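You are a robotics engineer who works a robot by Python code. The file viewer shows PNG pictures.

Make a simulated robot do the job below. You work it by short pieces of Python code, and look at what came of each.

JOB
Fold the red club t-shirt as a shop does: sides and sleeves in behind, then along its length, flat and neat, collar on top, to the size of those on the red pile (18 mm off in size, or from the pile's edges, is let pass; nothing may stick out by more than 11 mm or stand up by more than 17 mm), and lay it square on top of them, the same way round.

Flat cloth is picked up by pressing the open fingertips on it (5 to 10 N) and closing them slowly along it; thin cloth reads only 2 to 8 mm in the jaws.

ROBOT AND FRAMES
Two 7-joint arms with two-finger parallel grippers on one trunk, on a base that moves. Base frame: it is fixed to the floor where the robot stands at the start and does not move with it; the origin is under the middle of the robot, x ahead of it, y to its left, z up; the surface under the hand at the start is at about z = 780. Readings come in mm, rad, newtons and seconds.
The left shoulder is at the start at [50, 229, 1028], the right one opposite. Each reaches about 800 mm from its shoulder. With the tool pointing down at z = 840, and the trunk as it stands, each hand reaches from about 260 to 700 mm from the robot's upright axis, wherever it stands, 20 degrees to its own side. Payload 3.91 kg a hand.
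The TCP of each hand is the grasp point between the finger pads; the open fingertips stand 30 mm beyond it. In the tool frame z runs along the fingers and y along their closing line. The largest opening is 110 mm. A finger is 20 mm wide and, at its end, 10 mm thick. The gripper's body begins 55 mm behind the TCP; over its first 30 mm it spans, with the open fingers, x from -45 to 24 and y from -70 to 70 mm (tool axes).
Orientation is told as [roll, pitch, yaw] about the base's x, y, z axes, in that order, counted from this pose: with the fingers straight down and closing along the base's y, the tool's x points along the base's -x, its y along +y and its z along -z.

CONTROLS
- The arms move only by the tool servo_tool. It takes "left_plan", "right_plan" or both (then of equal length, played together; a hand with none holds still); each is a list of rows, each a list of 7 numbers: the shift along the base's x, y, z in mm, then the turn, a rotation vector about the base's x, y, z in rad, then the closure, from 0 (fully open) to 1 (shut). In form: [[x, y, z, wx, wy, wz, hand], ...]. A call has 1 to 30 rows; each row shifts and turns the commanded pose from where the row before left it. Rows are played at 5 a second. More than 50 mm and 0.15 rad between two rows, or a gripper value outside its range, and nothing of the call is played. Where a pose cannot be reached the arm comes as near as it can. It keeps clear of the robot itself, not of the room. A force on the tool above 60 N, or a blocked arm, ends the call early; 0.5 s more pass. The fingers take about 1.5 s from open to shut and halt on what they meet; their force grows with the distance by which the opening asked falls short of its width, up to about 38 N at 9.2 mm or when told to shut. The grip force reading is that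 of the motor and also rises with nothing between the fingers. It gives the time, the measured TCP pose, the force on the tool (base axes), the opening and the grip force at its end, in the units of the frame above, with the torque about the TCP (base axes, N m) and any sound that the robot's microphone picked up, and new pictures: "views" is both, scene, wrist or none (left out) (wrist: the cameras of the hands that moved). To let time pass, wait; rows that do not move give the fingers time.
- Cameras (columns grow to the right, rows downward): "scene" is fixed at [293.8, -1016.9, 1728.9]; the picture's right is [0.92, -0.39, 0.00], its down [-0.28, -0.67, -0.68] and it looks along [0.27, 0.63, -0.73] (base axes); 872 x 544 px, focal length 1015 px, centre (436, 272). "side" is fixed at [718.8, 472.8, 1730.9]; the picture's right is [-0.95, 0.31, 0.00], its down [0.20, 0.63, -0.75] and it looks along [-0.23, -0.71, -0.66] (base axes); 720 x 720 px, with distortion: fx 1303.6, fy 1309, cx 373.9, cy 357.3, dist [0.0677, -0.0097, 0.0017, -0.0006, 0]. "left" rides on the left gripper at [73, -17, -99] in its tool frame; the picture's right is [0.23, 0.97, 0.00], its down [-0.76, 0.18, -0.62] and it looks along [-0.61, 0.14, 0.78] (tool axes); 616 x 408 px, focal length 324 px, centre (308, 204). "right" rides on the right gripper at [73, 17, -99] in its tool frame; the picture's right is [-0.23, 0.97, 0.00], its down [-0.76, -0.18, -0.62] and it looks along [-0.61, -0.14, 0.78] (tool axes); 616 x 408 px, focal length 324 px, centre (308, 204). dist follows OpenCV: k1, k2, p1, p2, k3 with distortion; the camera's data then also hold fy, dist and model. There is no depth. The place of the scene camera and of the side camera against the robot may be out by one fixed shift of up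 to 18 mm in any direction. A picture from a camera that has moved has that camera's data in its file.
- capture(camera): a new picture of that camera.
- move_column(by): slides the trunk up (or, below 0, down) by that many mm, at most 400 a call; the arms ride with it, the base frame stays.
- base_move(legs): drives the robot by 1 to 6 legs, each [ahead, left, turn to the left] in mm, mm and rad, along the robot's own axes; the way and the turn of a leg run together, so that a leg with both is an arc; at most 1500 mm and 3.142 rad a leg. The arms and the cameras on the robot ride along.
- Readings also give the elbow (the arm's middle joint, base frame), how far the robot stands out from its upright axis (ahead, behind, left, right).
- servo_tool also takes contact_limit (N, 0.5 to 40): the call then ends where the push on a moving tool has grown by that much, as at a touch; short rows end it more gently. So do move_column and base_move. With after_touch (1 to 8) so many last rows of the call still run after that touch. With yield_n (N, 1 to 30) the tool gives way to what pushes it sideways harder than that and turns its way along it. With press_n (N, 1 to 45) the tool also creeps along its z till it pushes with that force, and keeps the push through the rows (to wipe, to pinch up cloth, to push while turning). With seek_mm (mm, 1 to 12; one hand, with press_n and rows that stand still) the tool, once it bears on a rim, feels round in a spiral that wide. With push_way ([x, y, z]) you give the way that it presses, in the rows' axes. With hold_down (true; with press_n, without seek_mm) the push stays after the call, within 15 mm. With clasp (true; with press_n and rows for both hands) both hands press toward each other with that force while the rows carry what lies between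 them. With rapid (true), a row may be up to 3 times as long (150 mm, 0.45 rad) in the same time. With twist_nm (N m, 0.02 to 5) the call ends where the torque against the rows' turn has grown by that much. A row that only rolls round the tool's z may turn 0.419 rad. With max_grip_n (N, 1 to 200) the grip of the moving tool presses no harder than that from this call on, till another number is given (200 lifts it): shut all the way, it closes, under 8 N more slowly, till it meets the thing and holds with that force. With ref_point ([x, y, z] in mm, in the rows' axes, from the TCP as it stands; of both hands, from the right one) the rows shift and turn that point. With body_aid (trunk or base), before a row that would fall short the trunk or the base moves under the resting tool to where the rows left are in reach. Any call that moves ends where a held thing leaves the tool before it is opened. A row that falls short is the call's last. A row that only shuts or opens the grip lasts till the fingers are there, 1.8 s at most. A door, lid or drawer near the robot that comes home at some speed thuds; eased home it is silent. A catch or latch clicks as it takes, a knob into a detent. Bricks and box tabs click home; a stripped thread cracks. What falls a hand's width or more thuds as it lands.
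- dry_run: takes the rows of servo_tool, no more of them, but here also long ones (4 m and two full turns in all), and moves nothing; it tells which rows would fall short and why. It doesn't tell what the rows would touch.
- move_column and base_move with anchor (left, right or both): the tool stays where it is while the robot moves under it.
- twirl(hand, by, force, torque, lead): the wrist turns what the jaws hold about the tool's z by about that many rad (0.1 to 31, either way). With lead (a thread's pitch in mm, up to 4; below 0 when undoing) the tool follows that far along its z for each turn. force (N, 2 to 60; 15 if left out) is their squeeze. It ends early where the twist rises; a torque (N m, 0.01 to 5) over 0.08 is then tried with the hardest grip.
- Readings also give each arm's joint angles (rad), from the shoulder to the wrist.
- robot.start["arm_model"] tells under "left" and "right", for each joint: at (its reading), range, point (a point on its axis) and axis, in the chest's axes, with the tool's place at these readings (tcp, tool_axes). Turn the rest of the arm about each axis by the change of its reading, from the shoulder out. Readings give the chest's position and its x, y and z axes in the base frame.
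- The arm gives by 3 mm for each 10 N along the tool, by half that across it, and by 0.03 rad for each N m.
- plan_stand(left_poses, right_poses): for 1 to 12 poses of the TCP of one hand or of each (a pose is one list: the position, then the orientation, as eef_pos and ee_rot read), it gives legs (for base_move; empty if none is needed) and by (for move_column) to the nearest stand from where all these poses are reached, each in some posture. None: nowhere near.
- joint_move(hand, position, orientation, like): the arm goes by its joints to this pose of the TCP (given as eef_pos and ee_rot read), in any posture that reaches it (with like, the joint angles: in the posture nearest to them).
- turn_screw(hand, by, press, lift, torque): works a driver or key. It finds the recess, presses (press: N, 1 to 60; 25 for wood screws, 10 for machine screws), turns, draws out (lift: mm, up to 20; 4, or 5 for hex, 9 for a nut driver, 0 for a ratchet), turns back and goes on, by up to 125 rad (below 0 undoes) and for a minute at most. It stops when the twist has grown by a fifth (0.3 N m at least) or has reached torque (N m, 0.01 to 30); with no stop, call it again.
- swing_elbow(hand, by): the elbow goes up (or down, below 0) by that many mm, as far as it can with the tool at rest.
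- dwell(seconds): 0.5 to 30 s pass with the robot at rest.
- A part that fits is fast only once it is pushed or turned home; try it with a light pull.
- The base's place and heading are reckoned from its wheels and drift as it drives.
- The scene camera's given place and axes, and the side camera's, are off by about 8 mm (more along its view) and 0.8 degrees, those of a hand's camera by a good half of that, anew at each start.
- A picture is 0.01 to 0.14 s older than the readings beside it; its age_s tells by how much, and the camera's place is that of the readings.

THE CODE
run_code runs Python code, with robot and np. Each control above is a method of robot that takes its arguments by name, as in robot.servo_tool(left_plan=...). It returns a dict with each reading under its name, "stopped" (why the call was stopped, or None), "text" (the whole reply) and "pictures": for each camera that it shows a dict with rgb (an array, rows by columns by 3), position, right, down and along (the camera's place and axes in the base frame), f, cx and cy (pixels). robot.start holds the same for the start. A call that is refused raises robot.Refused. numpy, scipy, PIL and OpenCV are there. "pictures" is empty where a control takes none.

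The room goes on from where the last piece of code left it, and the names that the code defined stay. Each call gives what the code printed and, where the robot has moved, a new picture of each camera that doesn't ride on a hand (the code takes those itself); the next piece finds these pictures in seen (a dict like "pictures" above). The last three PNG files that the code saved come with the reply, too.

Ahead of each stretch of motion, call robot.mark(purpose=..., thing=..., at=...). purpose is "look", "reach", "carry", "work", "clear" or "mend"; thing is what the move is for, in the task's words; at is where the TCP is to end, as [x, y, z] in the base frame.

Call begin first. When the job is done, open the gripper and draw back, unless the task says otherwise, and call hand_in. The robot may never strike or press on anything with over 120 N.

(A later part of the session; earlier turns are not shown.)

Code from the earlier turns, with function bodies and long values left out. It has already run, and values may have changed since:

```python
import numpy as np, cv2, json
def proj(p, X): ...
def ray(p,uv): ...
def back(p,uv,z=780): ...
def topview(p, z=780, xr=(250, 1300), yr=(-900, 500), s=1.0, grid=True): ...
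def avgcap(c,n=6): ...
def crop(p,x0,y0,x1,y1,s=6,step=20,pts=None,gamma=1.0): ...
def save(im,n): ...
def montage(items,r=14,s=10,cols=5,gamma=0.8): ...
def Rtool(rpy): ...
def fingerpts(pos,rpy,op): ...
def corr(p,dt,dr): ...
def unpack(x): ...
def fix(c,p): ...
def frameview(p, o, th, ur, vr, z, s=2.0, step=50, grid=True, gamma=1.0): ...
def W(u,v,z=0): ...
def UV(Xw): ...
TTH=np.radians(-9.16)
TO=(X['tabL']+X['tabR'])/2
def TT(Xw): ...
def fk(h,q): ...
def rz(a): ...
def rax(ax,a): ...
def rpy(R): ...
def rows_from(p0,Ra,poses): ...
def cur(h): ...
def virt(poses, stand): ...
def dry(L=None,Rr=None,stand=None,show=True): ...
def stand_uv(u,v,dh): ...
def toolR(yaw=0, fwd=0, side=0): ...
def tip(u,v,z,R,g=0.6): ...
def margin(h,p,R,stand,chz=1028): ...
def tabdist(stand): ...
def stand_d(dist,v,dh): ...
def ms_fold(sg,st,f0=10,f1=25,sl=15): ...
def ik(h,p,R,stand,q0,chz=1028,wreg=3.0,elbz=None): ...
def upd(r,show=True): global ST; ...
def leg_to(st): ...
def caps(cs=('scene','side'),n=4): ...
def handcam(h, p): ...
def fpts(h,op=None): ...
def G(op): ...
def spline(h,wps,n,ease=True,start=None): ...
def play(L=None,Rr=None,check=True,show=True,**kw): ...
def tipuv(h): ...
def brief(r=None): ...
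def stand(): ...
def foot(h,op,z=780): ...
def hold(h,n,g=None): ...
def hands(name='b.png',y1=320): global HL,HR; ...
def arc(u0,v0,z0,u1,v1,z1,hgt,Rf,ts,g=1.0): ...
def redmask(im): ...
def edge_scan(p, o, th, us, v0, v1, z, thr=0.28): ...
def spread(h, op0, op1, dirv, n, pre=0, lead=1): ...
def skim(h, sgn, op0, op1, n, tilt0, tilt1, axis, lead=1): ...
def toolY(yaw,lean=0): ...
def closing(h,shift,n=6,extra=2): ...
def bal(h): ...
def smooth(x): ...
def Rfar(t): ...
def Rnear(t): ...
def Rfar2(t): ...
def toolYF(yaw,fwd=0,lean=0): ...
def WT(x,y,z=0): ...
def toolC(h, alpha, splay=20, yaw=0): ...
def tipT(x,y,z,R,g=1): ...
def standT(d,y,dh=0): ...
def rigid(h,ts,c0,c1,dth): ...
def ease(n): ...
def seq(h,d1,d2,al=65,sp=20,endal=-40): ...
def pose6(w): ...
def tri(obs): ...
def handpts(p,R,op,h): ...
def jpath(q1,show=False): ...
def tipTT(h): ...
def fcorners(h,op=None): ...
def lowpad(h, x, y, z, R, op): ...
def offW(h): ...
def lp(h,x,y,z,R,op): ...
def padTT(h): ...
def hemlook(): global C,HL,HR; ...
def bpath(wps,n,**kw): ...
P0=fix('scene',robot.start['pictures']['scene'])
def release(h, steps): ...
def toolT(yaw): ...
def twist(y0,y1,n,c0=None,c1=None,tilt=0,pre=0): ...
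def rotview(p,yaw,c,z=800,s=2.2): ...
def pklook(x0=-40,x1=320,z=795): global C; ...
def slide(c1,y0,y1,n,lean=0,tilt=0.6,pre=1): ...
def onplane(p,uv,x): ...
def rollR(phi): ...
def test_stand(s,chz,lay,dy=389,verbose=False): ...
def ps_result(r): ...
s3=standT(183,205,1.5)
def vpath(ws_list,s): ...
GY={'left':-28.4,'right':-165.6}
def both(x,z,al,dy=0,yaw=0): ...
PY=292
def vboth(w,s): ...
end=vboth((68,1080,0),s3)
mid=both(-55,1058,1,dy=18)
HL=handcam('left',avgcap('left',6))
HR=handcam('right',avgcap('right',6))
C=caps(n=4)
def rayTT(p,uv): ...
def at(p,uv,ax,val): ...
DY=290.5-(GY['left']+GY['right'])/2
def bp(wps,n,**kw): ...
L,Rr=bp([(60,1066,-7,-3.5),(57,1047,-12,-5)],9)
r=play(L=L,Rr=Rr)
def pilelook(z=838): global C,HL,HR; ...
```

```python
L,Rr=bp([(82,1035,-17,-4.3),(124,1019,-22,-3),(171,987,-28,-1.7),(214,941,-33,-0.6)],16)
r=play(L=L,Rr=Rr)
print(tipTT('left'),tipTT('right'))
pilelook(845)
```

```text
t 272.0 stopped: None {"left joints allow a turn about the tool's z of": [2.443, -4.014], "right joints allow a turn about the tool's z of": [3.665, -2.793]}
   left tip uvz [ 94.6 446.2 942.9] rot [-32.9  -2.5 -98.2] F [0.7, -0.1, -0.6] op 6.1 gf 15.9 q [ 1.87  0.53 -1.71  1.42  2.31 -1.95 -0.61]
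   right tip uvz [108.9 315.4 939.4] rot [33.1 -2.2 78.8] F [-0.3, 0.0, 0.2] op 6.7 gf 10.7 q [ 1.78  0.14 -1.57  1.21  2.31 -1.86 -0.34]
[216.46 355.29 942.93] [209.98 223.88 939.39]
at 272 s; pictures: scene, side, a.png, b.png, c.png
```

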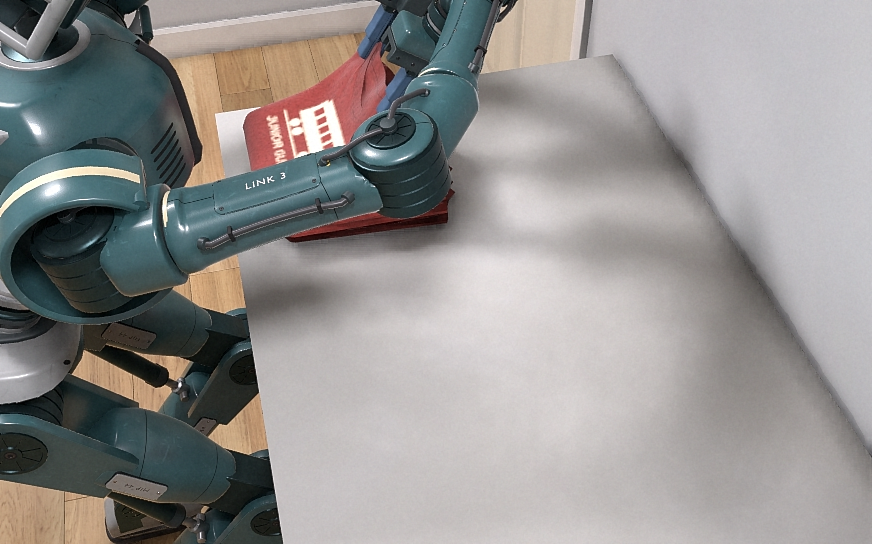

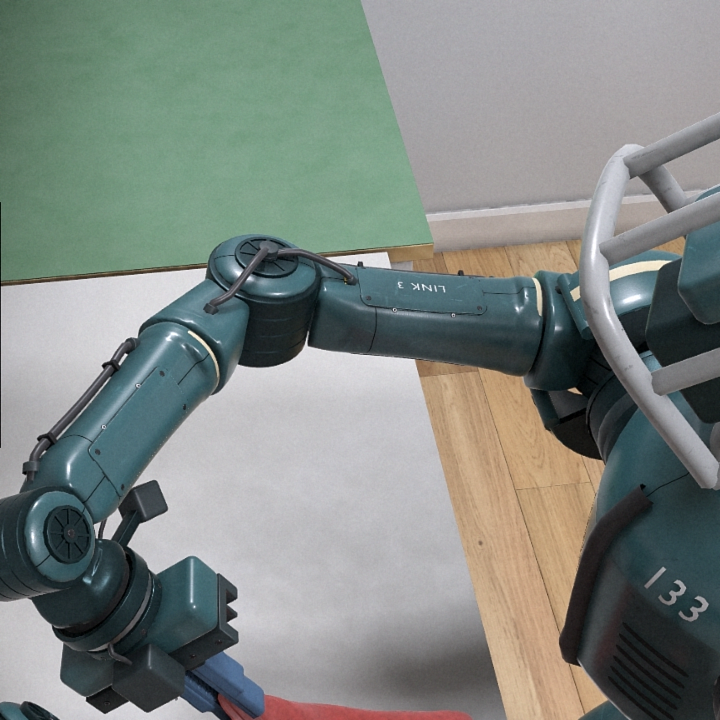

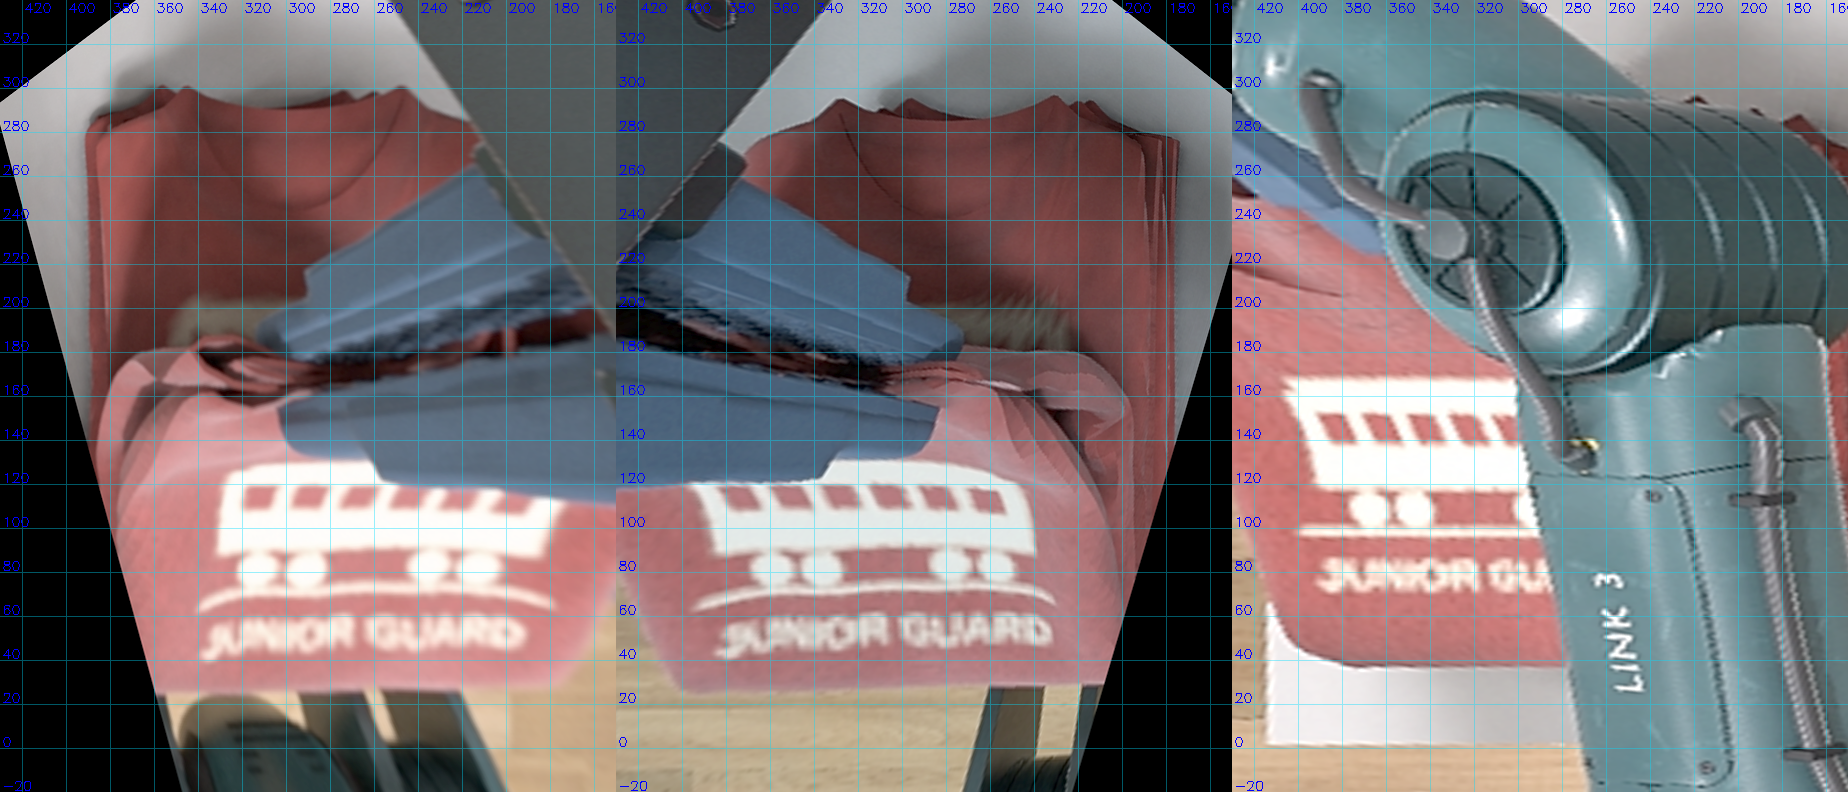

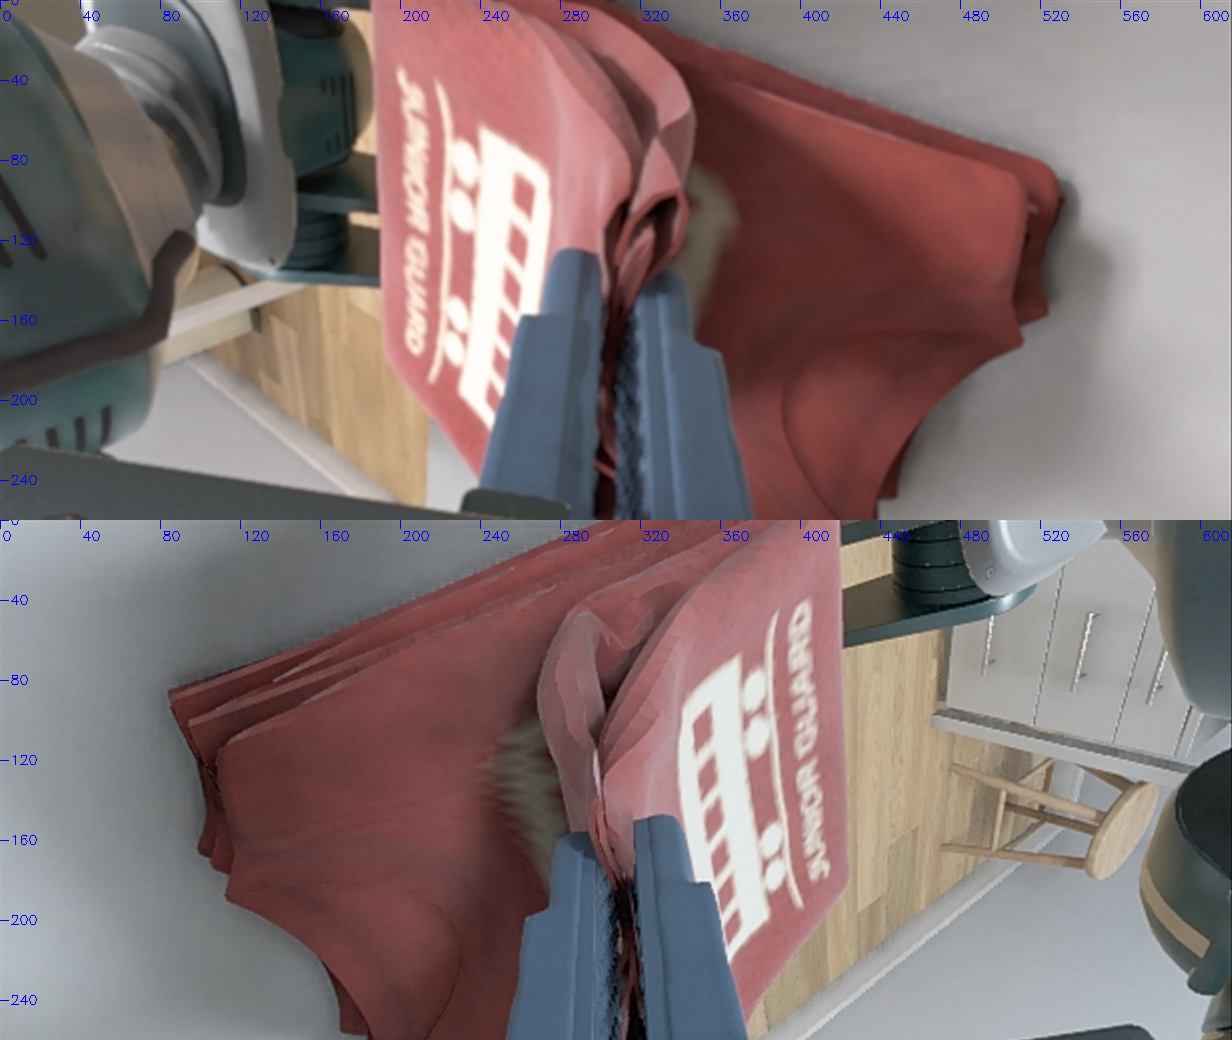

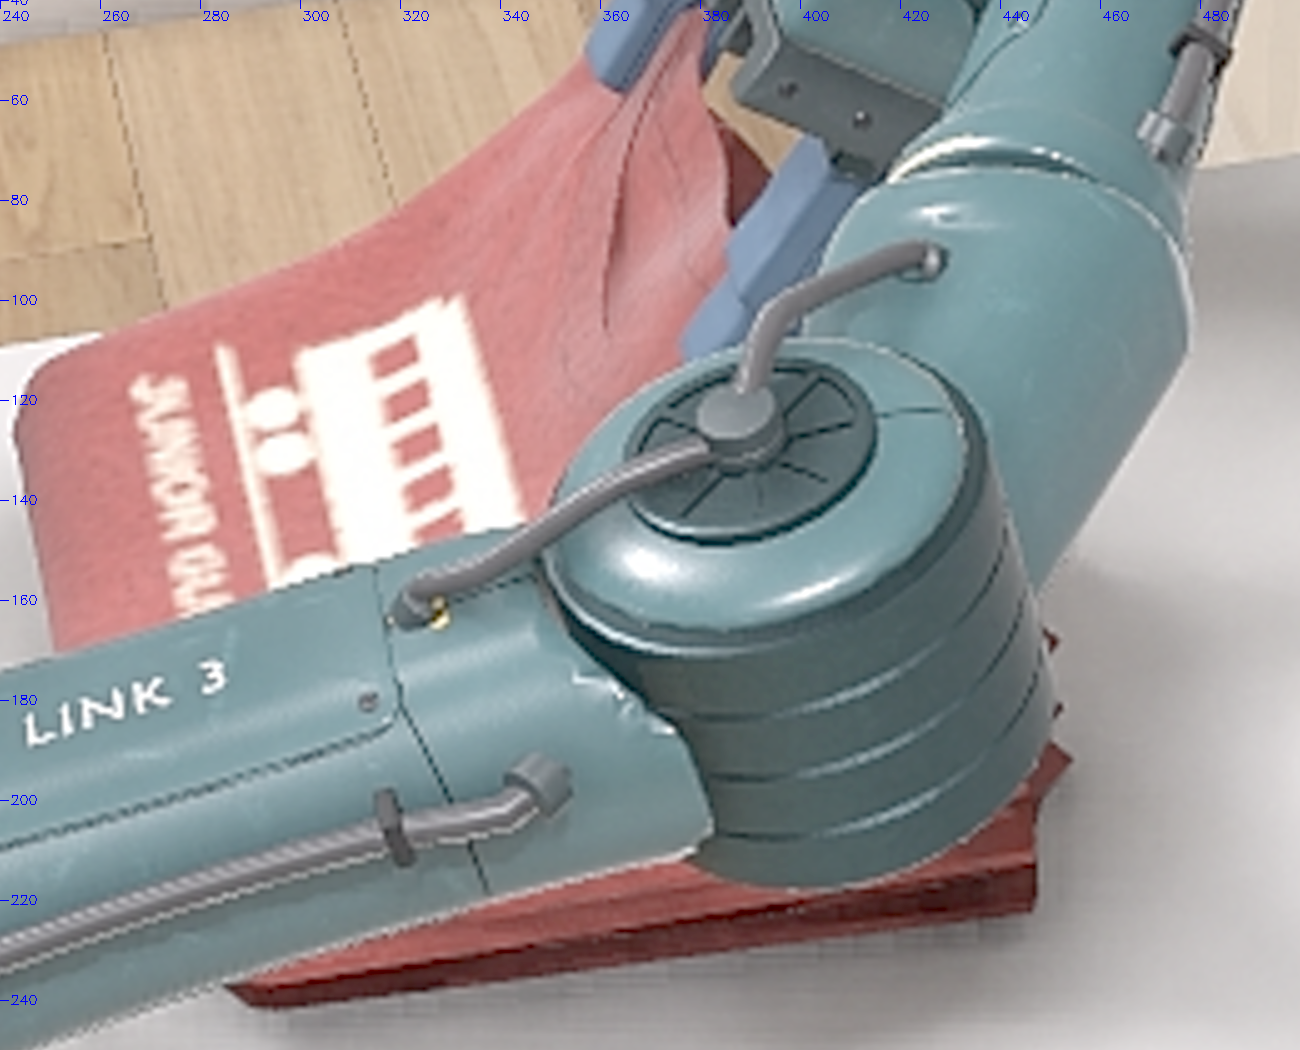

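```python
import inspect
print(tipTT('left'),tipTT('right'))
pilelook(845)
```

```text
[216.46 355.29 942.93] [209.98 223.88 939.39]
at 272 s; pictures: a.png, b.png, c.png
```

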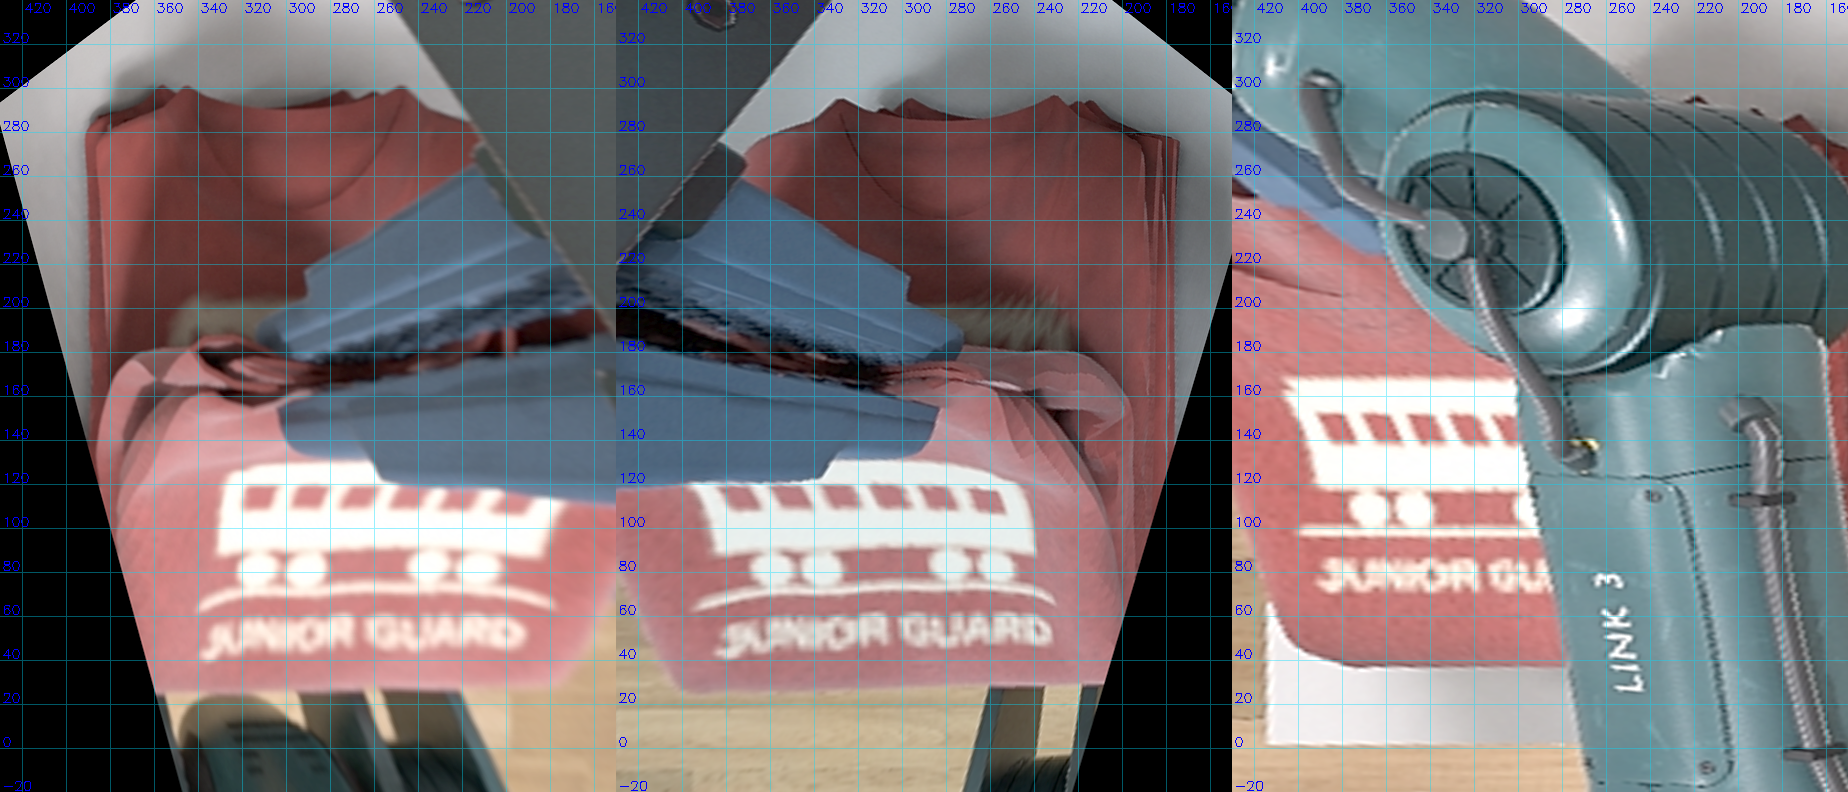

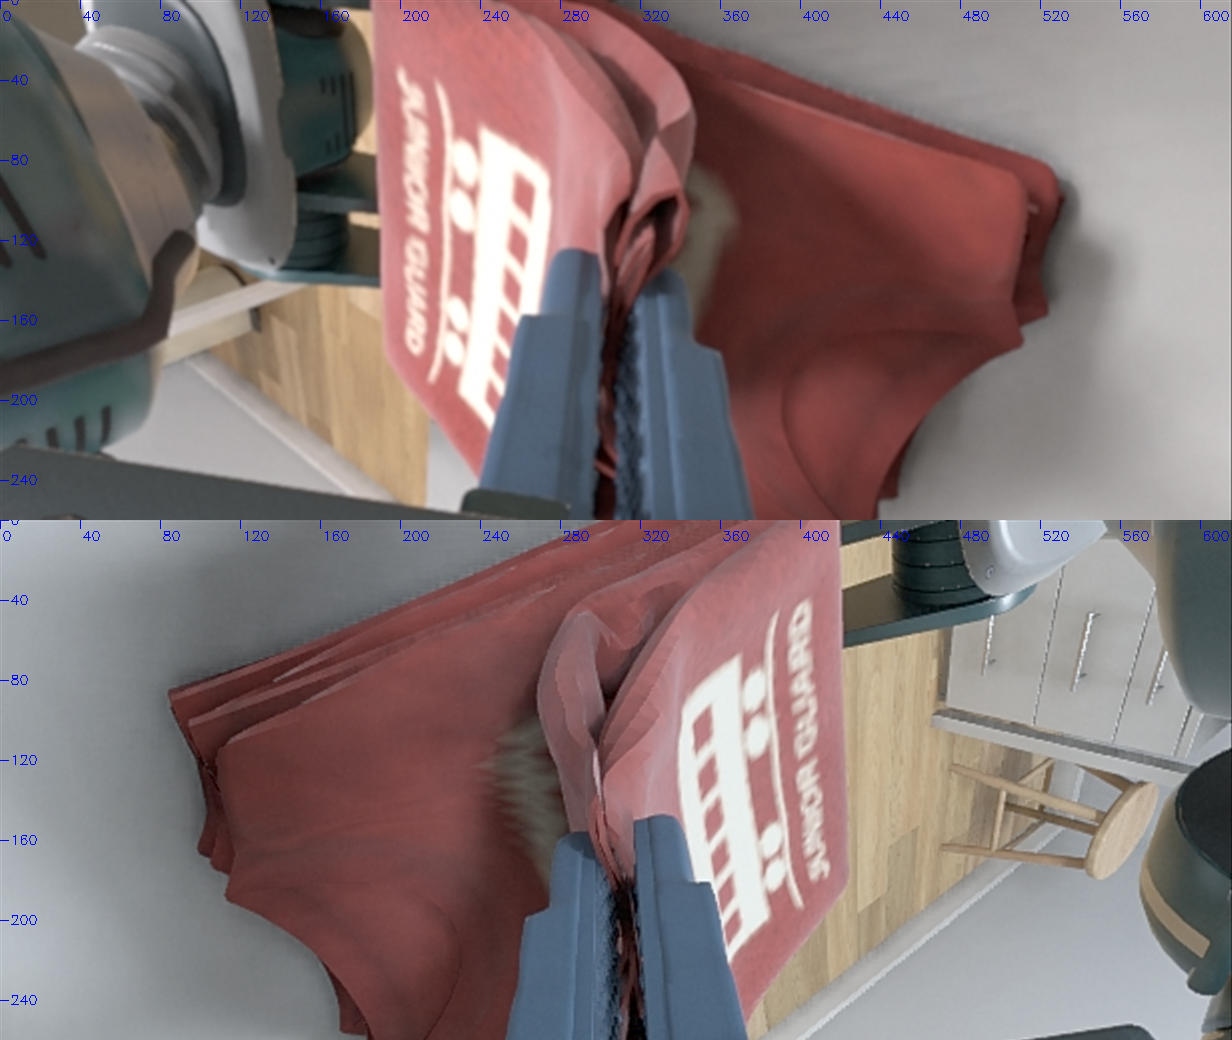

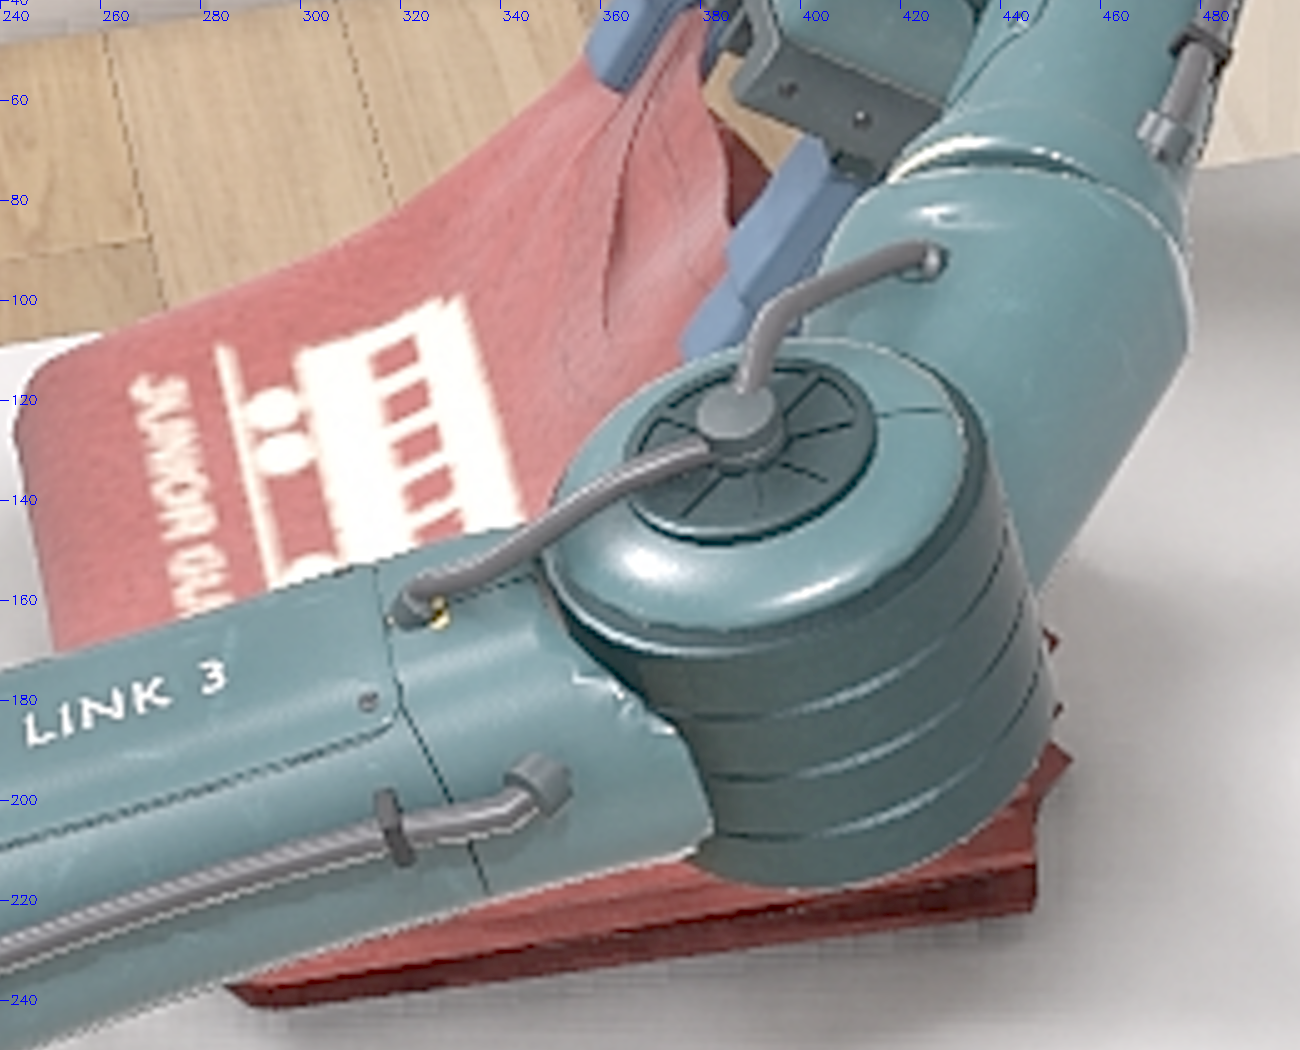

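```python
L,Rr=bp([(243,908,-35.5,-0.3),(259,880,-37.5,0)],9)
robot.mark(purpose='carry',thing='folded red club t-shirt (to the red pile)',at=list(map(float,L[-1][0])))
r=play(L=L,Rr=Rr)
print(tipTT('left'),tipTT('right'))
pilelook(845)
```

```text
t 274.5 stopped: None {"left joints allow a turn about the tool's z of": [2.269, -4.014], "right joints allow a turn about the tool's z of": [3.84, -2.443]}
   left tip uvz [138.1 453.4 881.2] rot [-37.9  -2.2 -97.2] F [0.5, -0.3, -0.5] op 6.1 gf 16.2 q [ 1.73  0.39 -1.78  1.12  2.25 -1.97 -0.78]
   right tip uvz [154.2 323.  878.4] rot [37.5 -2.5 78.7] F [-0.5, 0.3, 0.3] op 6.7 gf 10.4 q [ 1.65  0.02 -1.64  0.87  2.24 -1.92 -0.57]
[260.56 355.51 881.15] [255.9  224.17 878.43]
at 275 s; pictures: scene, side, a.png, b.png, c.png
```

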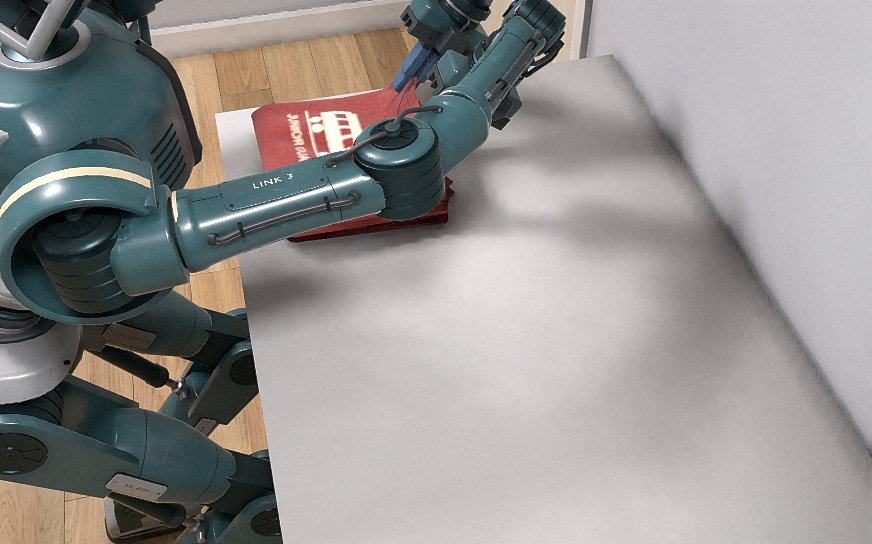

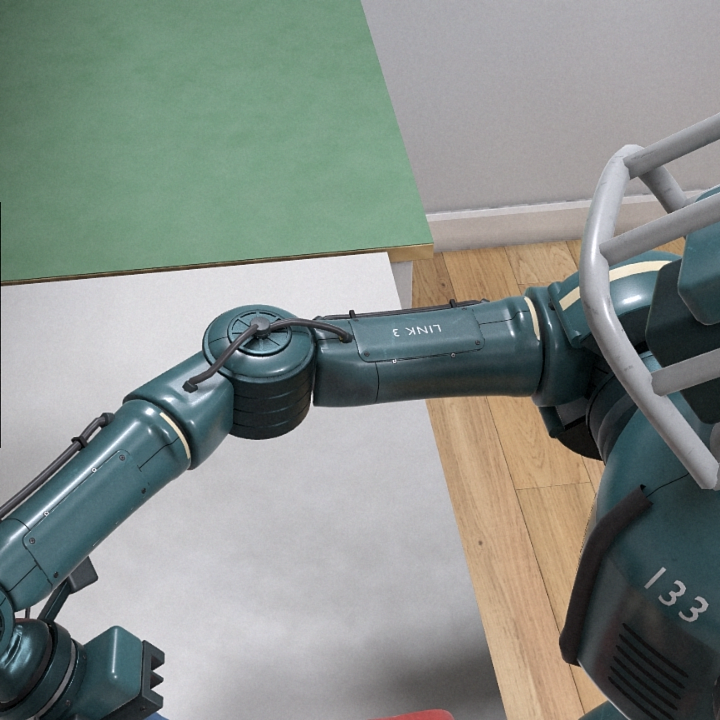

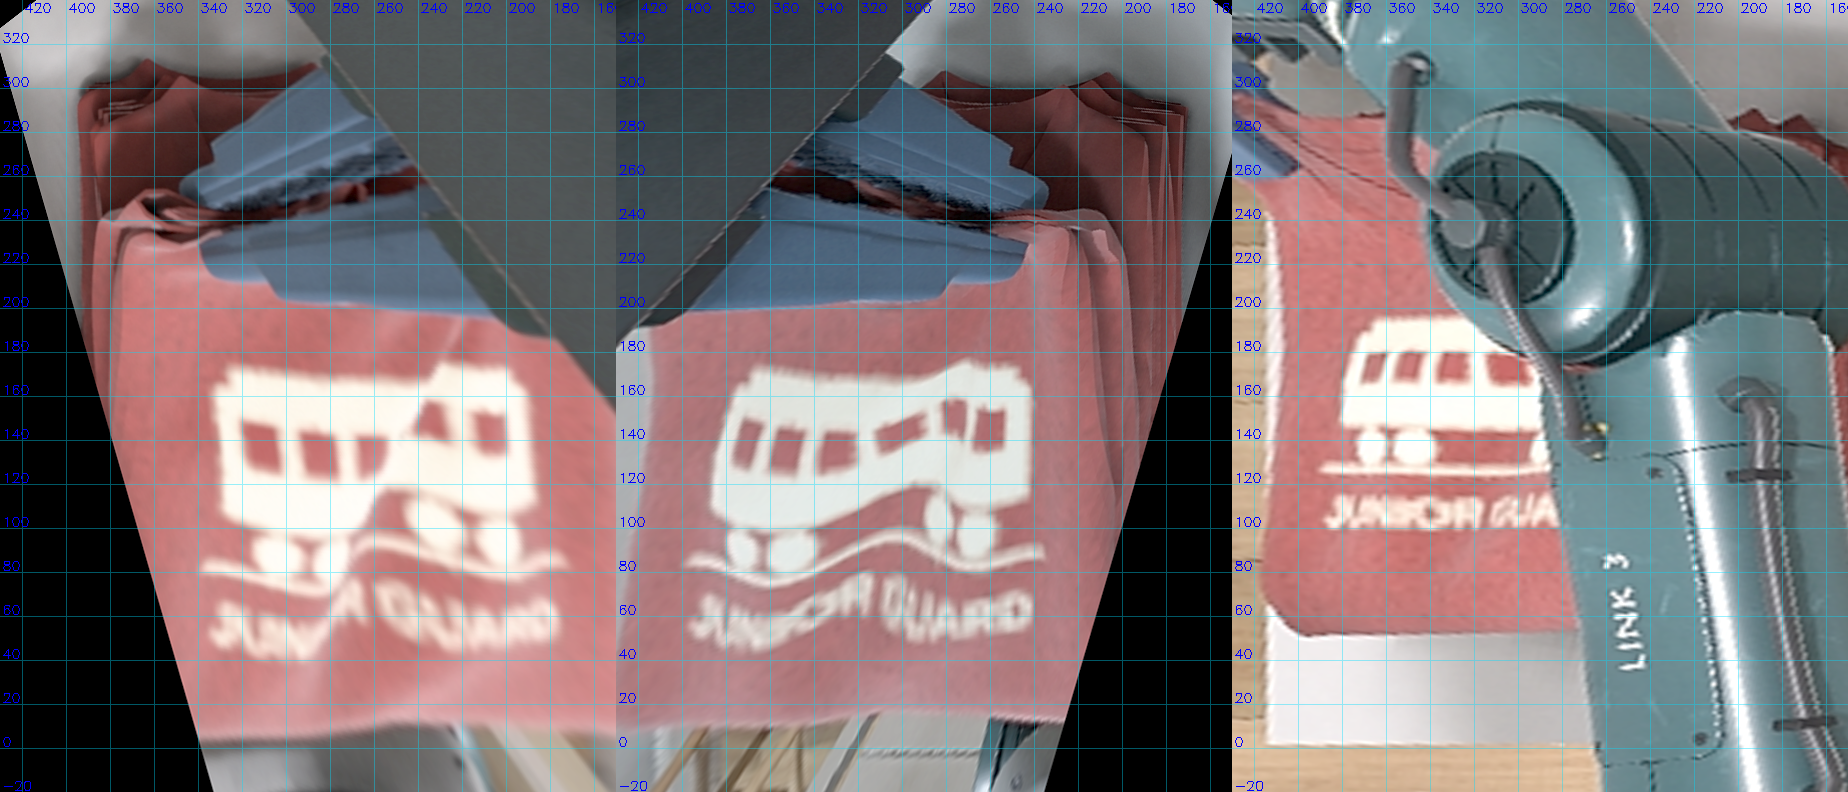

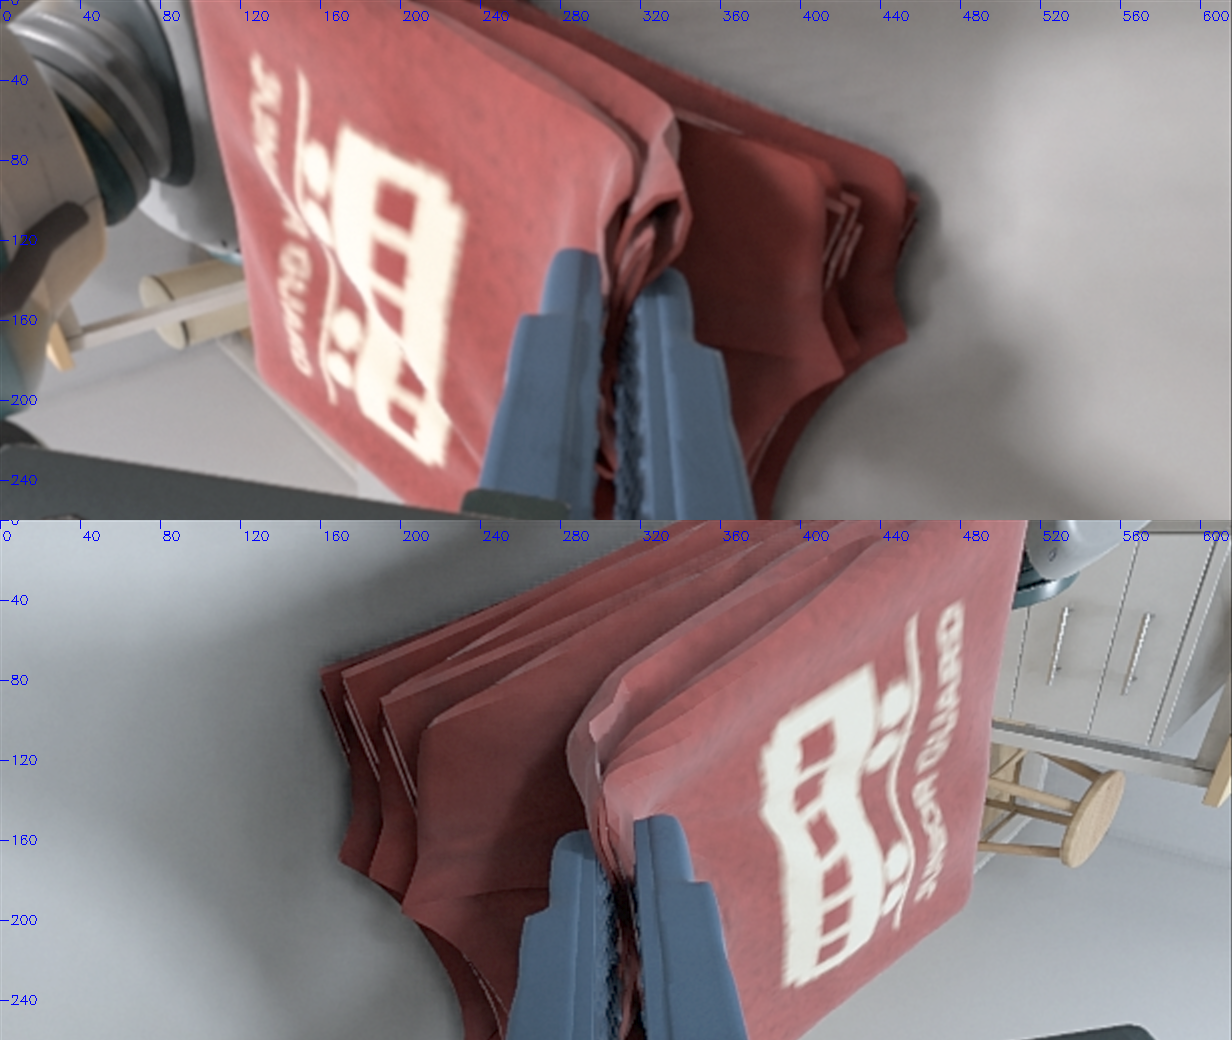

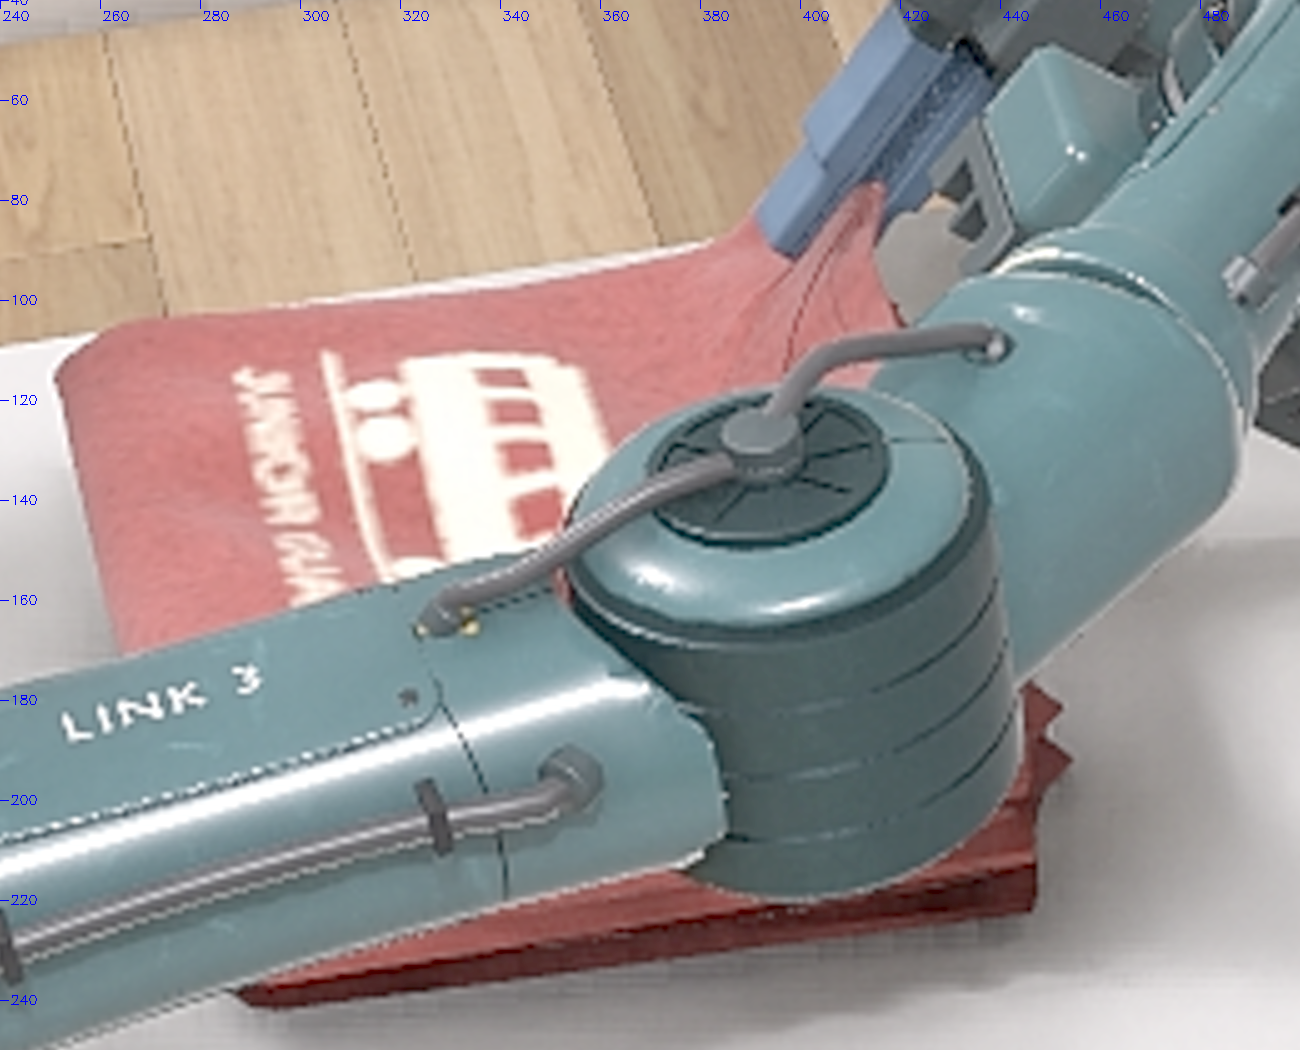

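```python
print(TT(HL['position']),TT(HR['position']))
save(np.hstack([frameview(p_,TO,TTH,(20,300),(170,410),865,3.2,20,gamma=1.0) for p_ in(HL,HR)]),'a.png')
save(np.vstack([crop(HL,90,0,330,260,4,20,gamma=1.0)]),'b.png')
save(np.vstack([crop(HR,280,0,520,260,4,20,gamma=0.9)]),'c.png')
```

```text
[323.79 430.16 986.46] [319.6 138.  987. ]
at 275 s; pictures: a.png, b.png, c.png
```

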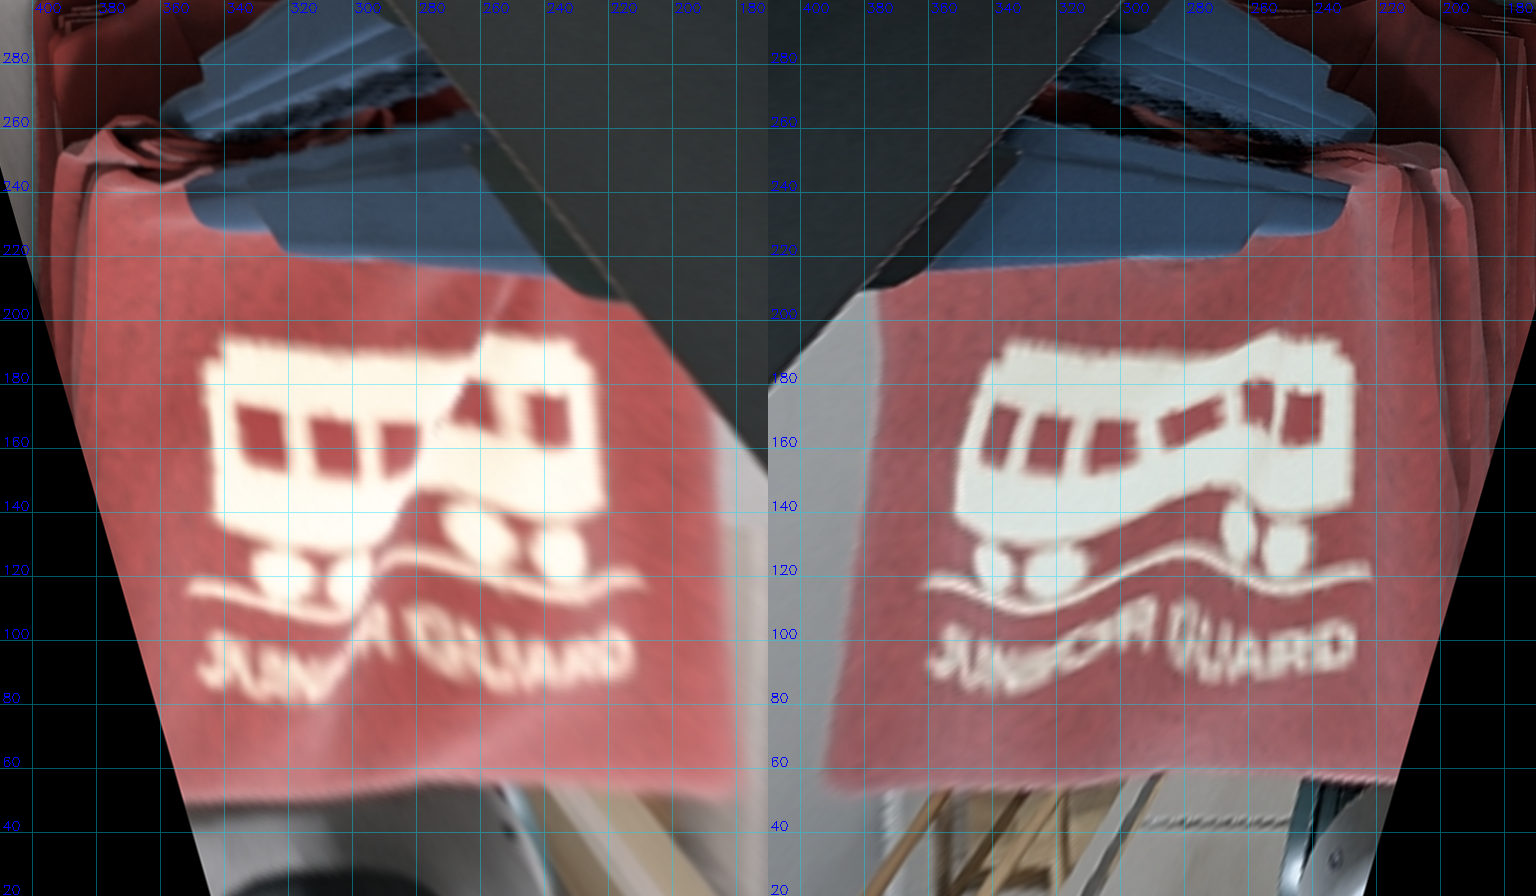

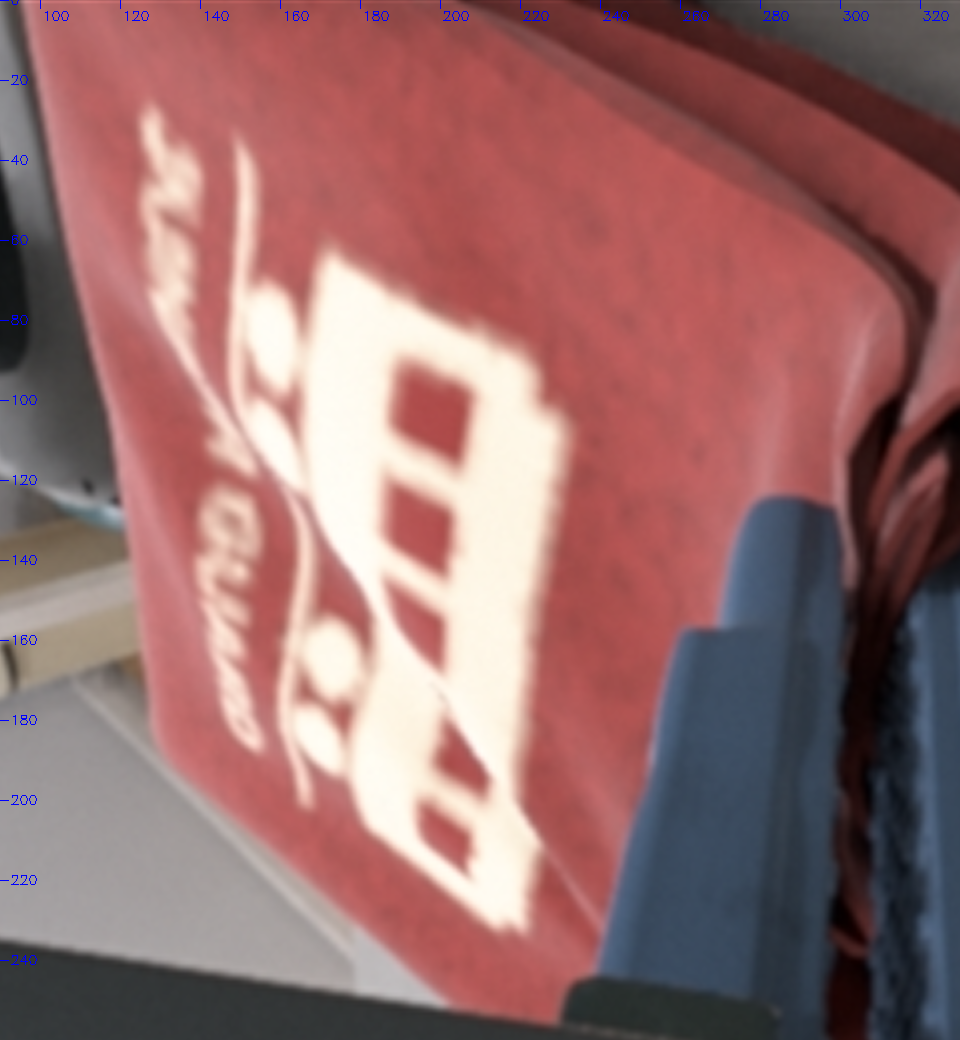

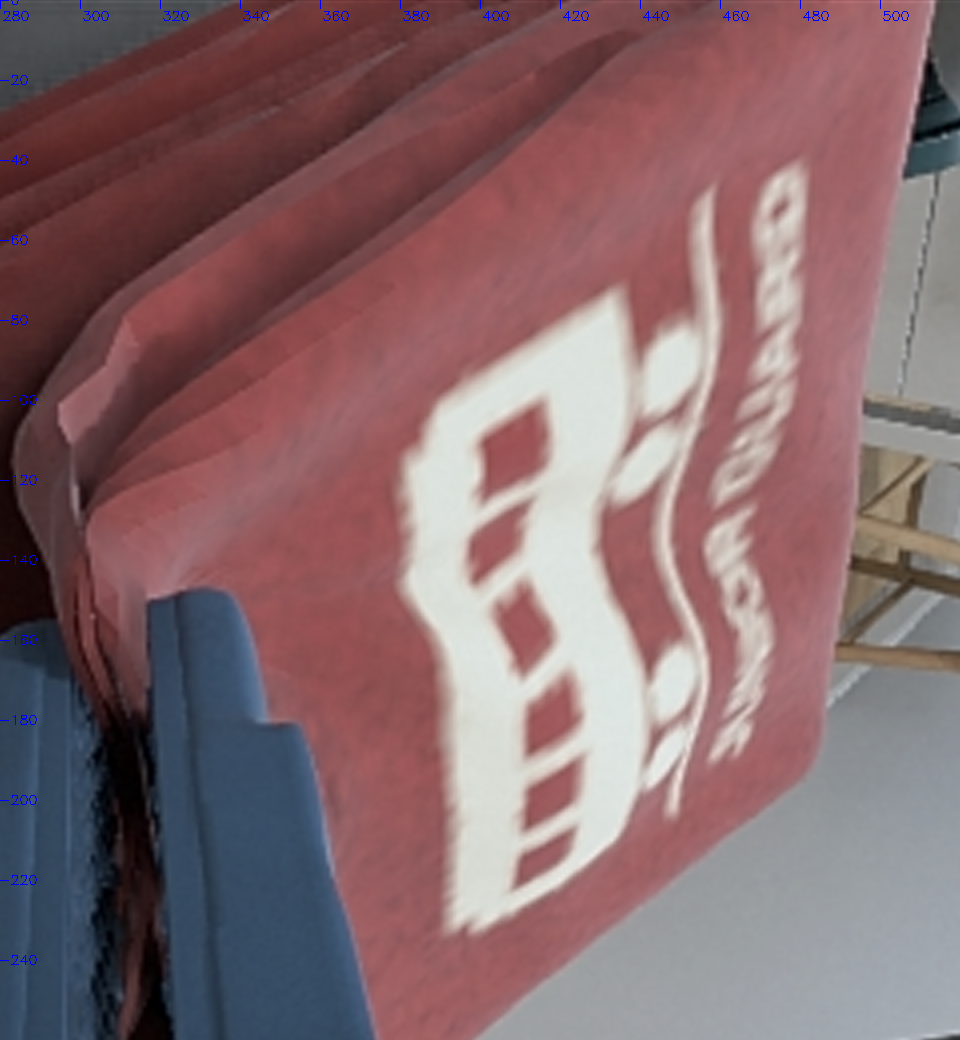

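```python
L,Rr=bp([(262,867,-38,0),(263,856,-38,0)],5)
robot.mark(purpose='carry',thing='folded red club t-shirt (to the red pile)',at=list(map(float,L[-1][0])))
r=play(L=L,Rr=Rr)
print(tipTT('left'),tipTT('right'))
pilelook(850)
```

```text
t 276.3 stopped: None {"left joints allow a turn about the tool's z of": [2.094, -4.014], "right joints allow a turn about the tool's z of": [3.84, -2.443]}
   left tip uvz [142.9 454.3 859.1] rot [-37.9  -2.7 -97.1] F [1.8, -0.2, 2.8] op 6.4 gf 16.8 q [ 1.68  0.39 -1.78  1.09  2.22 -1.95 -0.82]
   right tip uvz [158.  323.6 855.4] rot [38.2 -2.2 79.2] F [0.0, -0.1, 3.0] op 7.0 gf 12.0 q [ 1.61 -0.01 -1.65  0.82  2.2  -1.93 -0.62]
[265.37 355.63 859.06] [259.72 224.26 855.43]
at 276 s; pictures: scene, side, a.png, b.png, c.png
```

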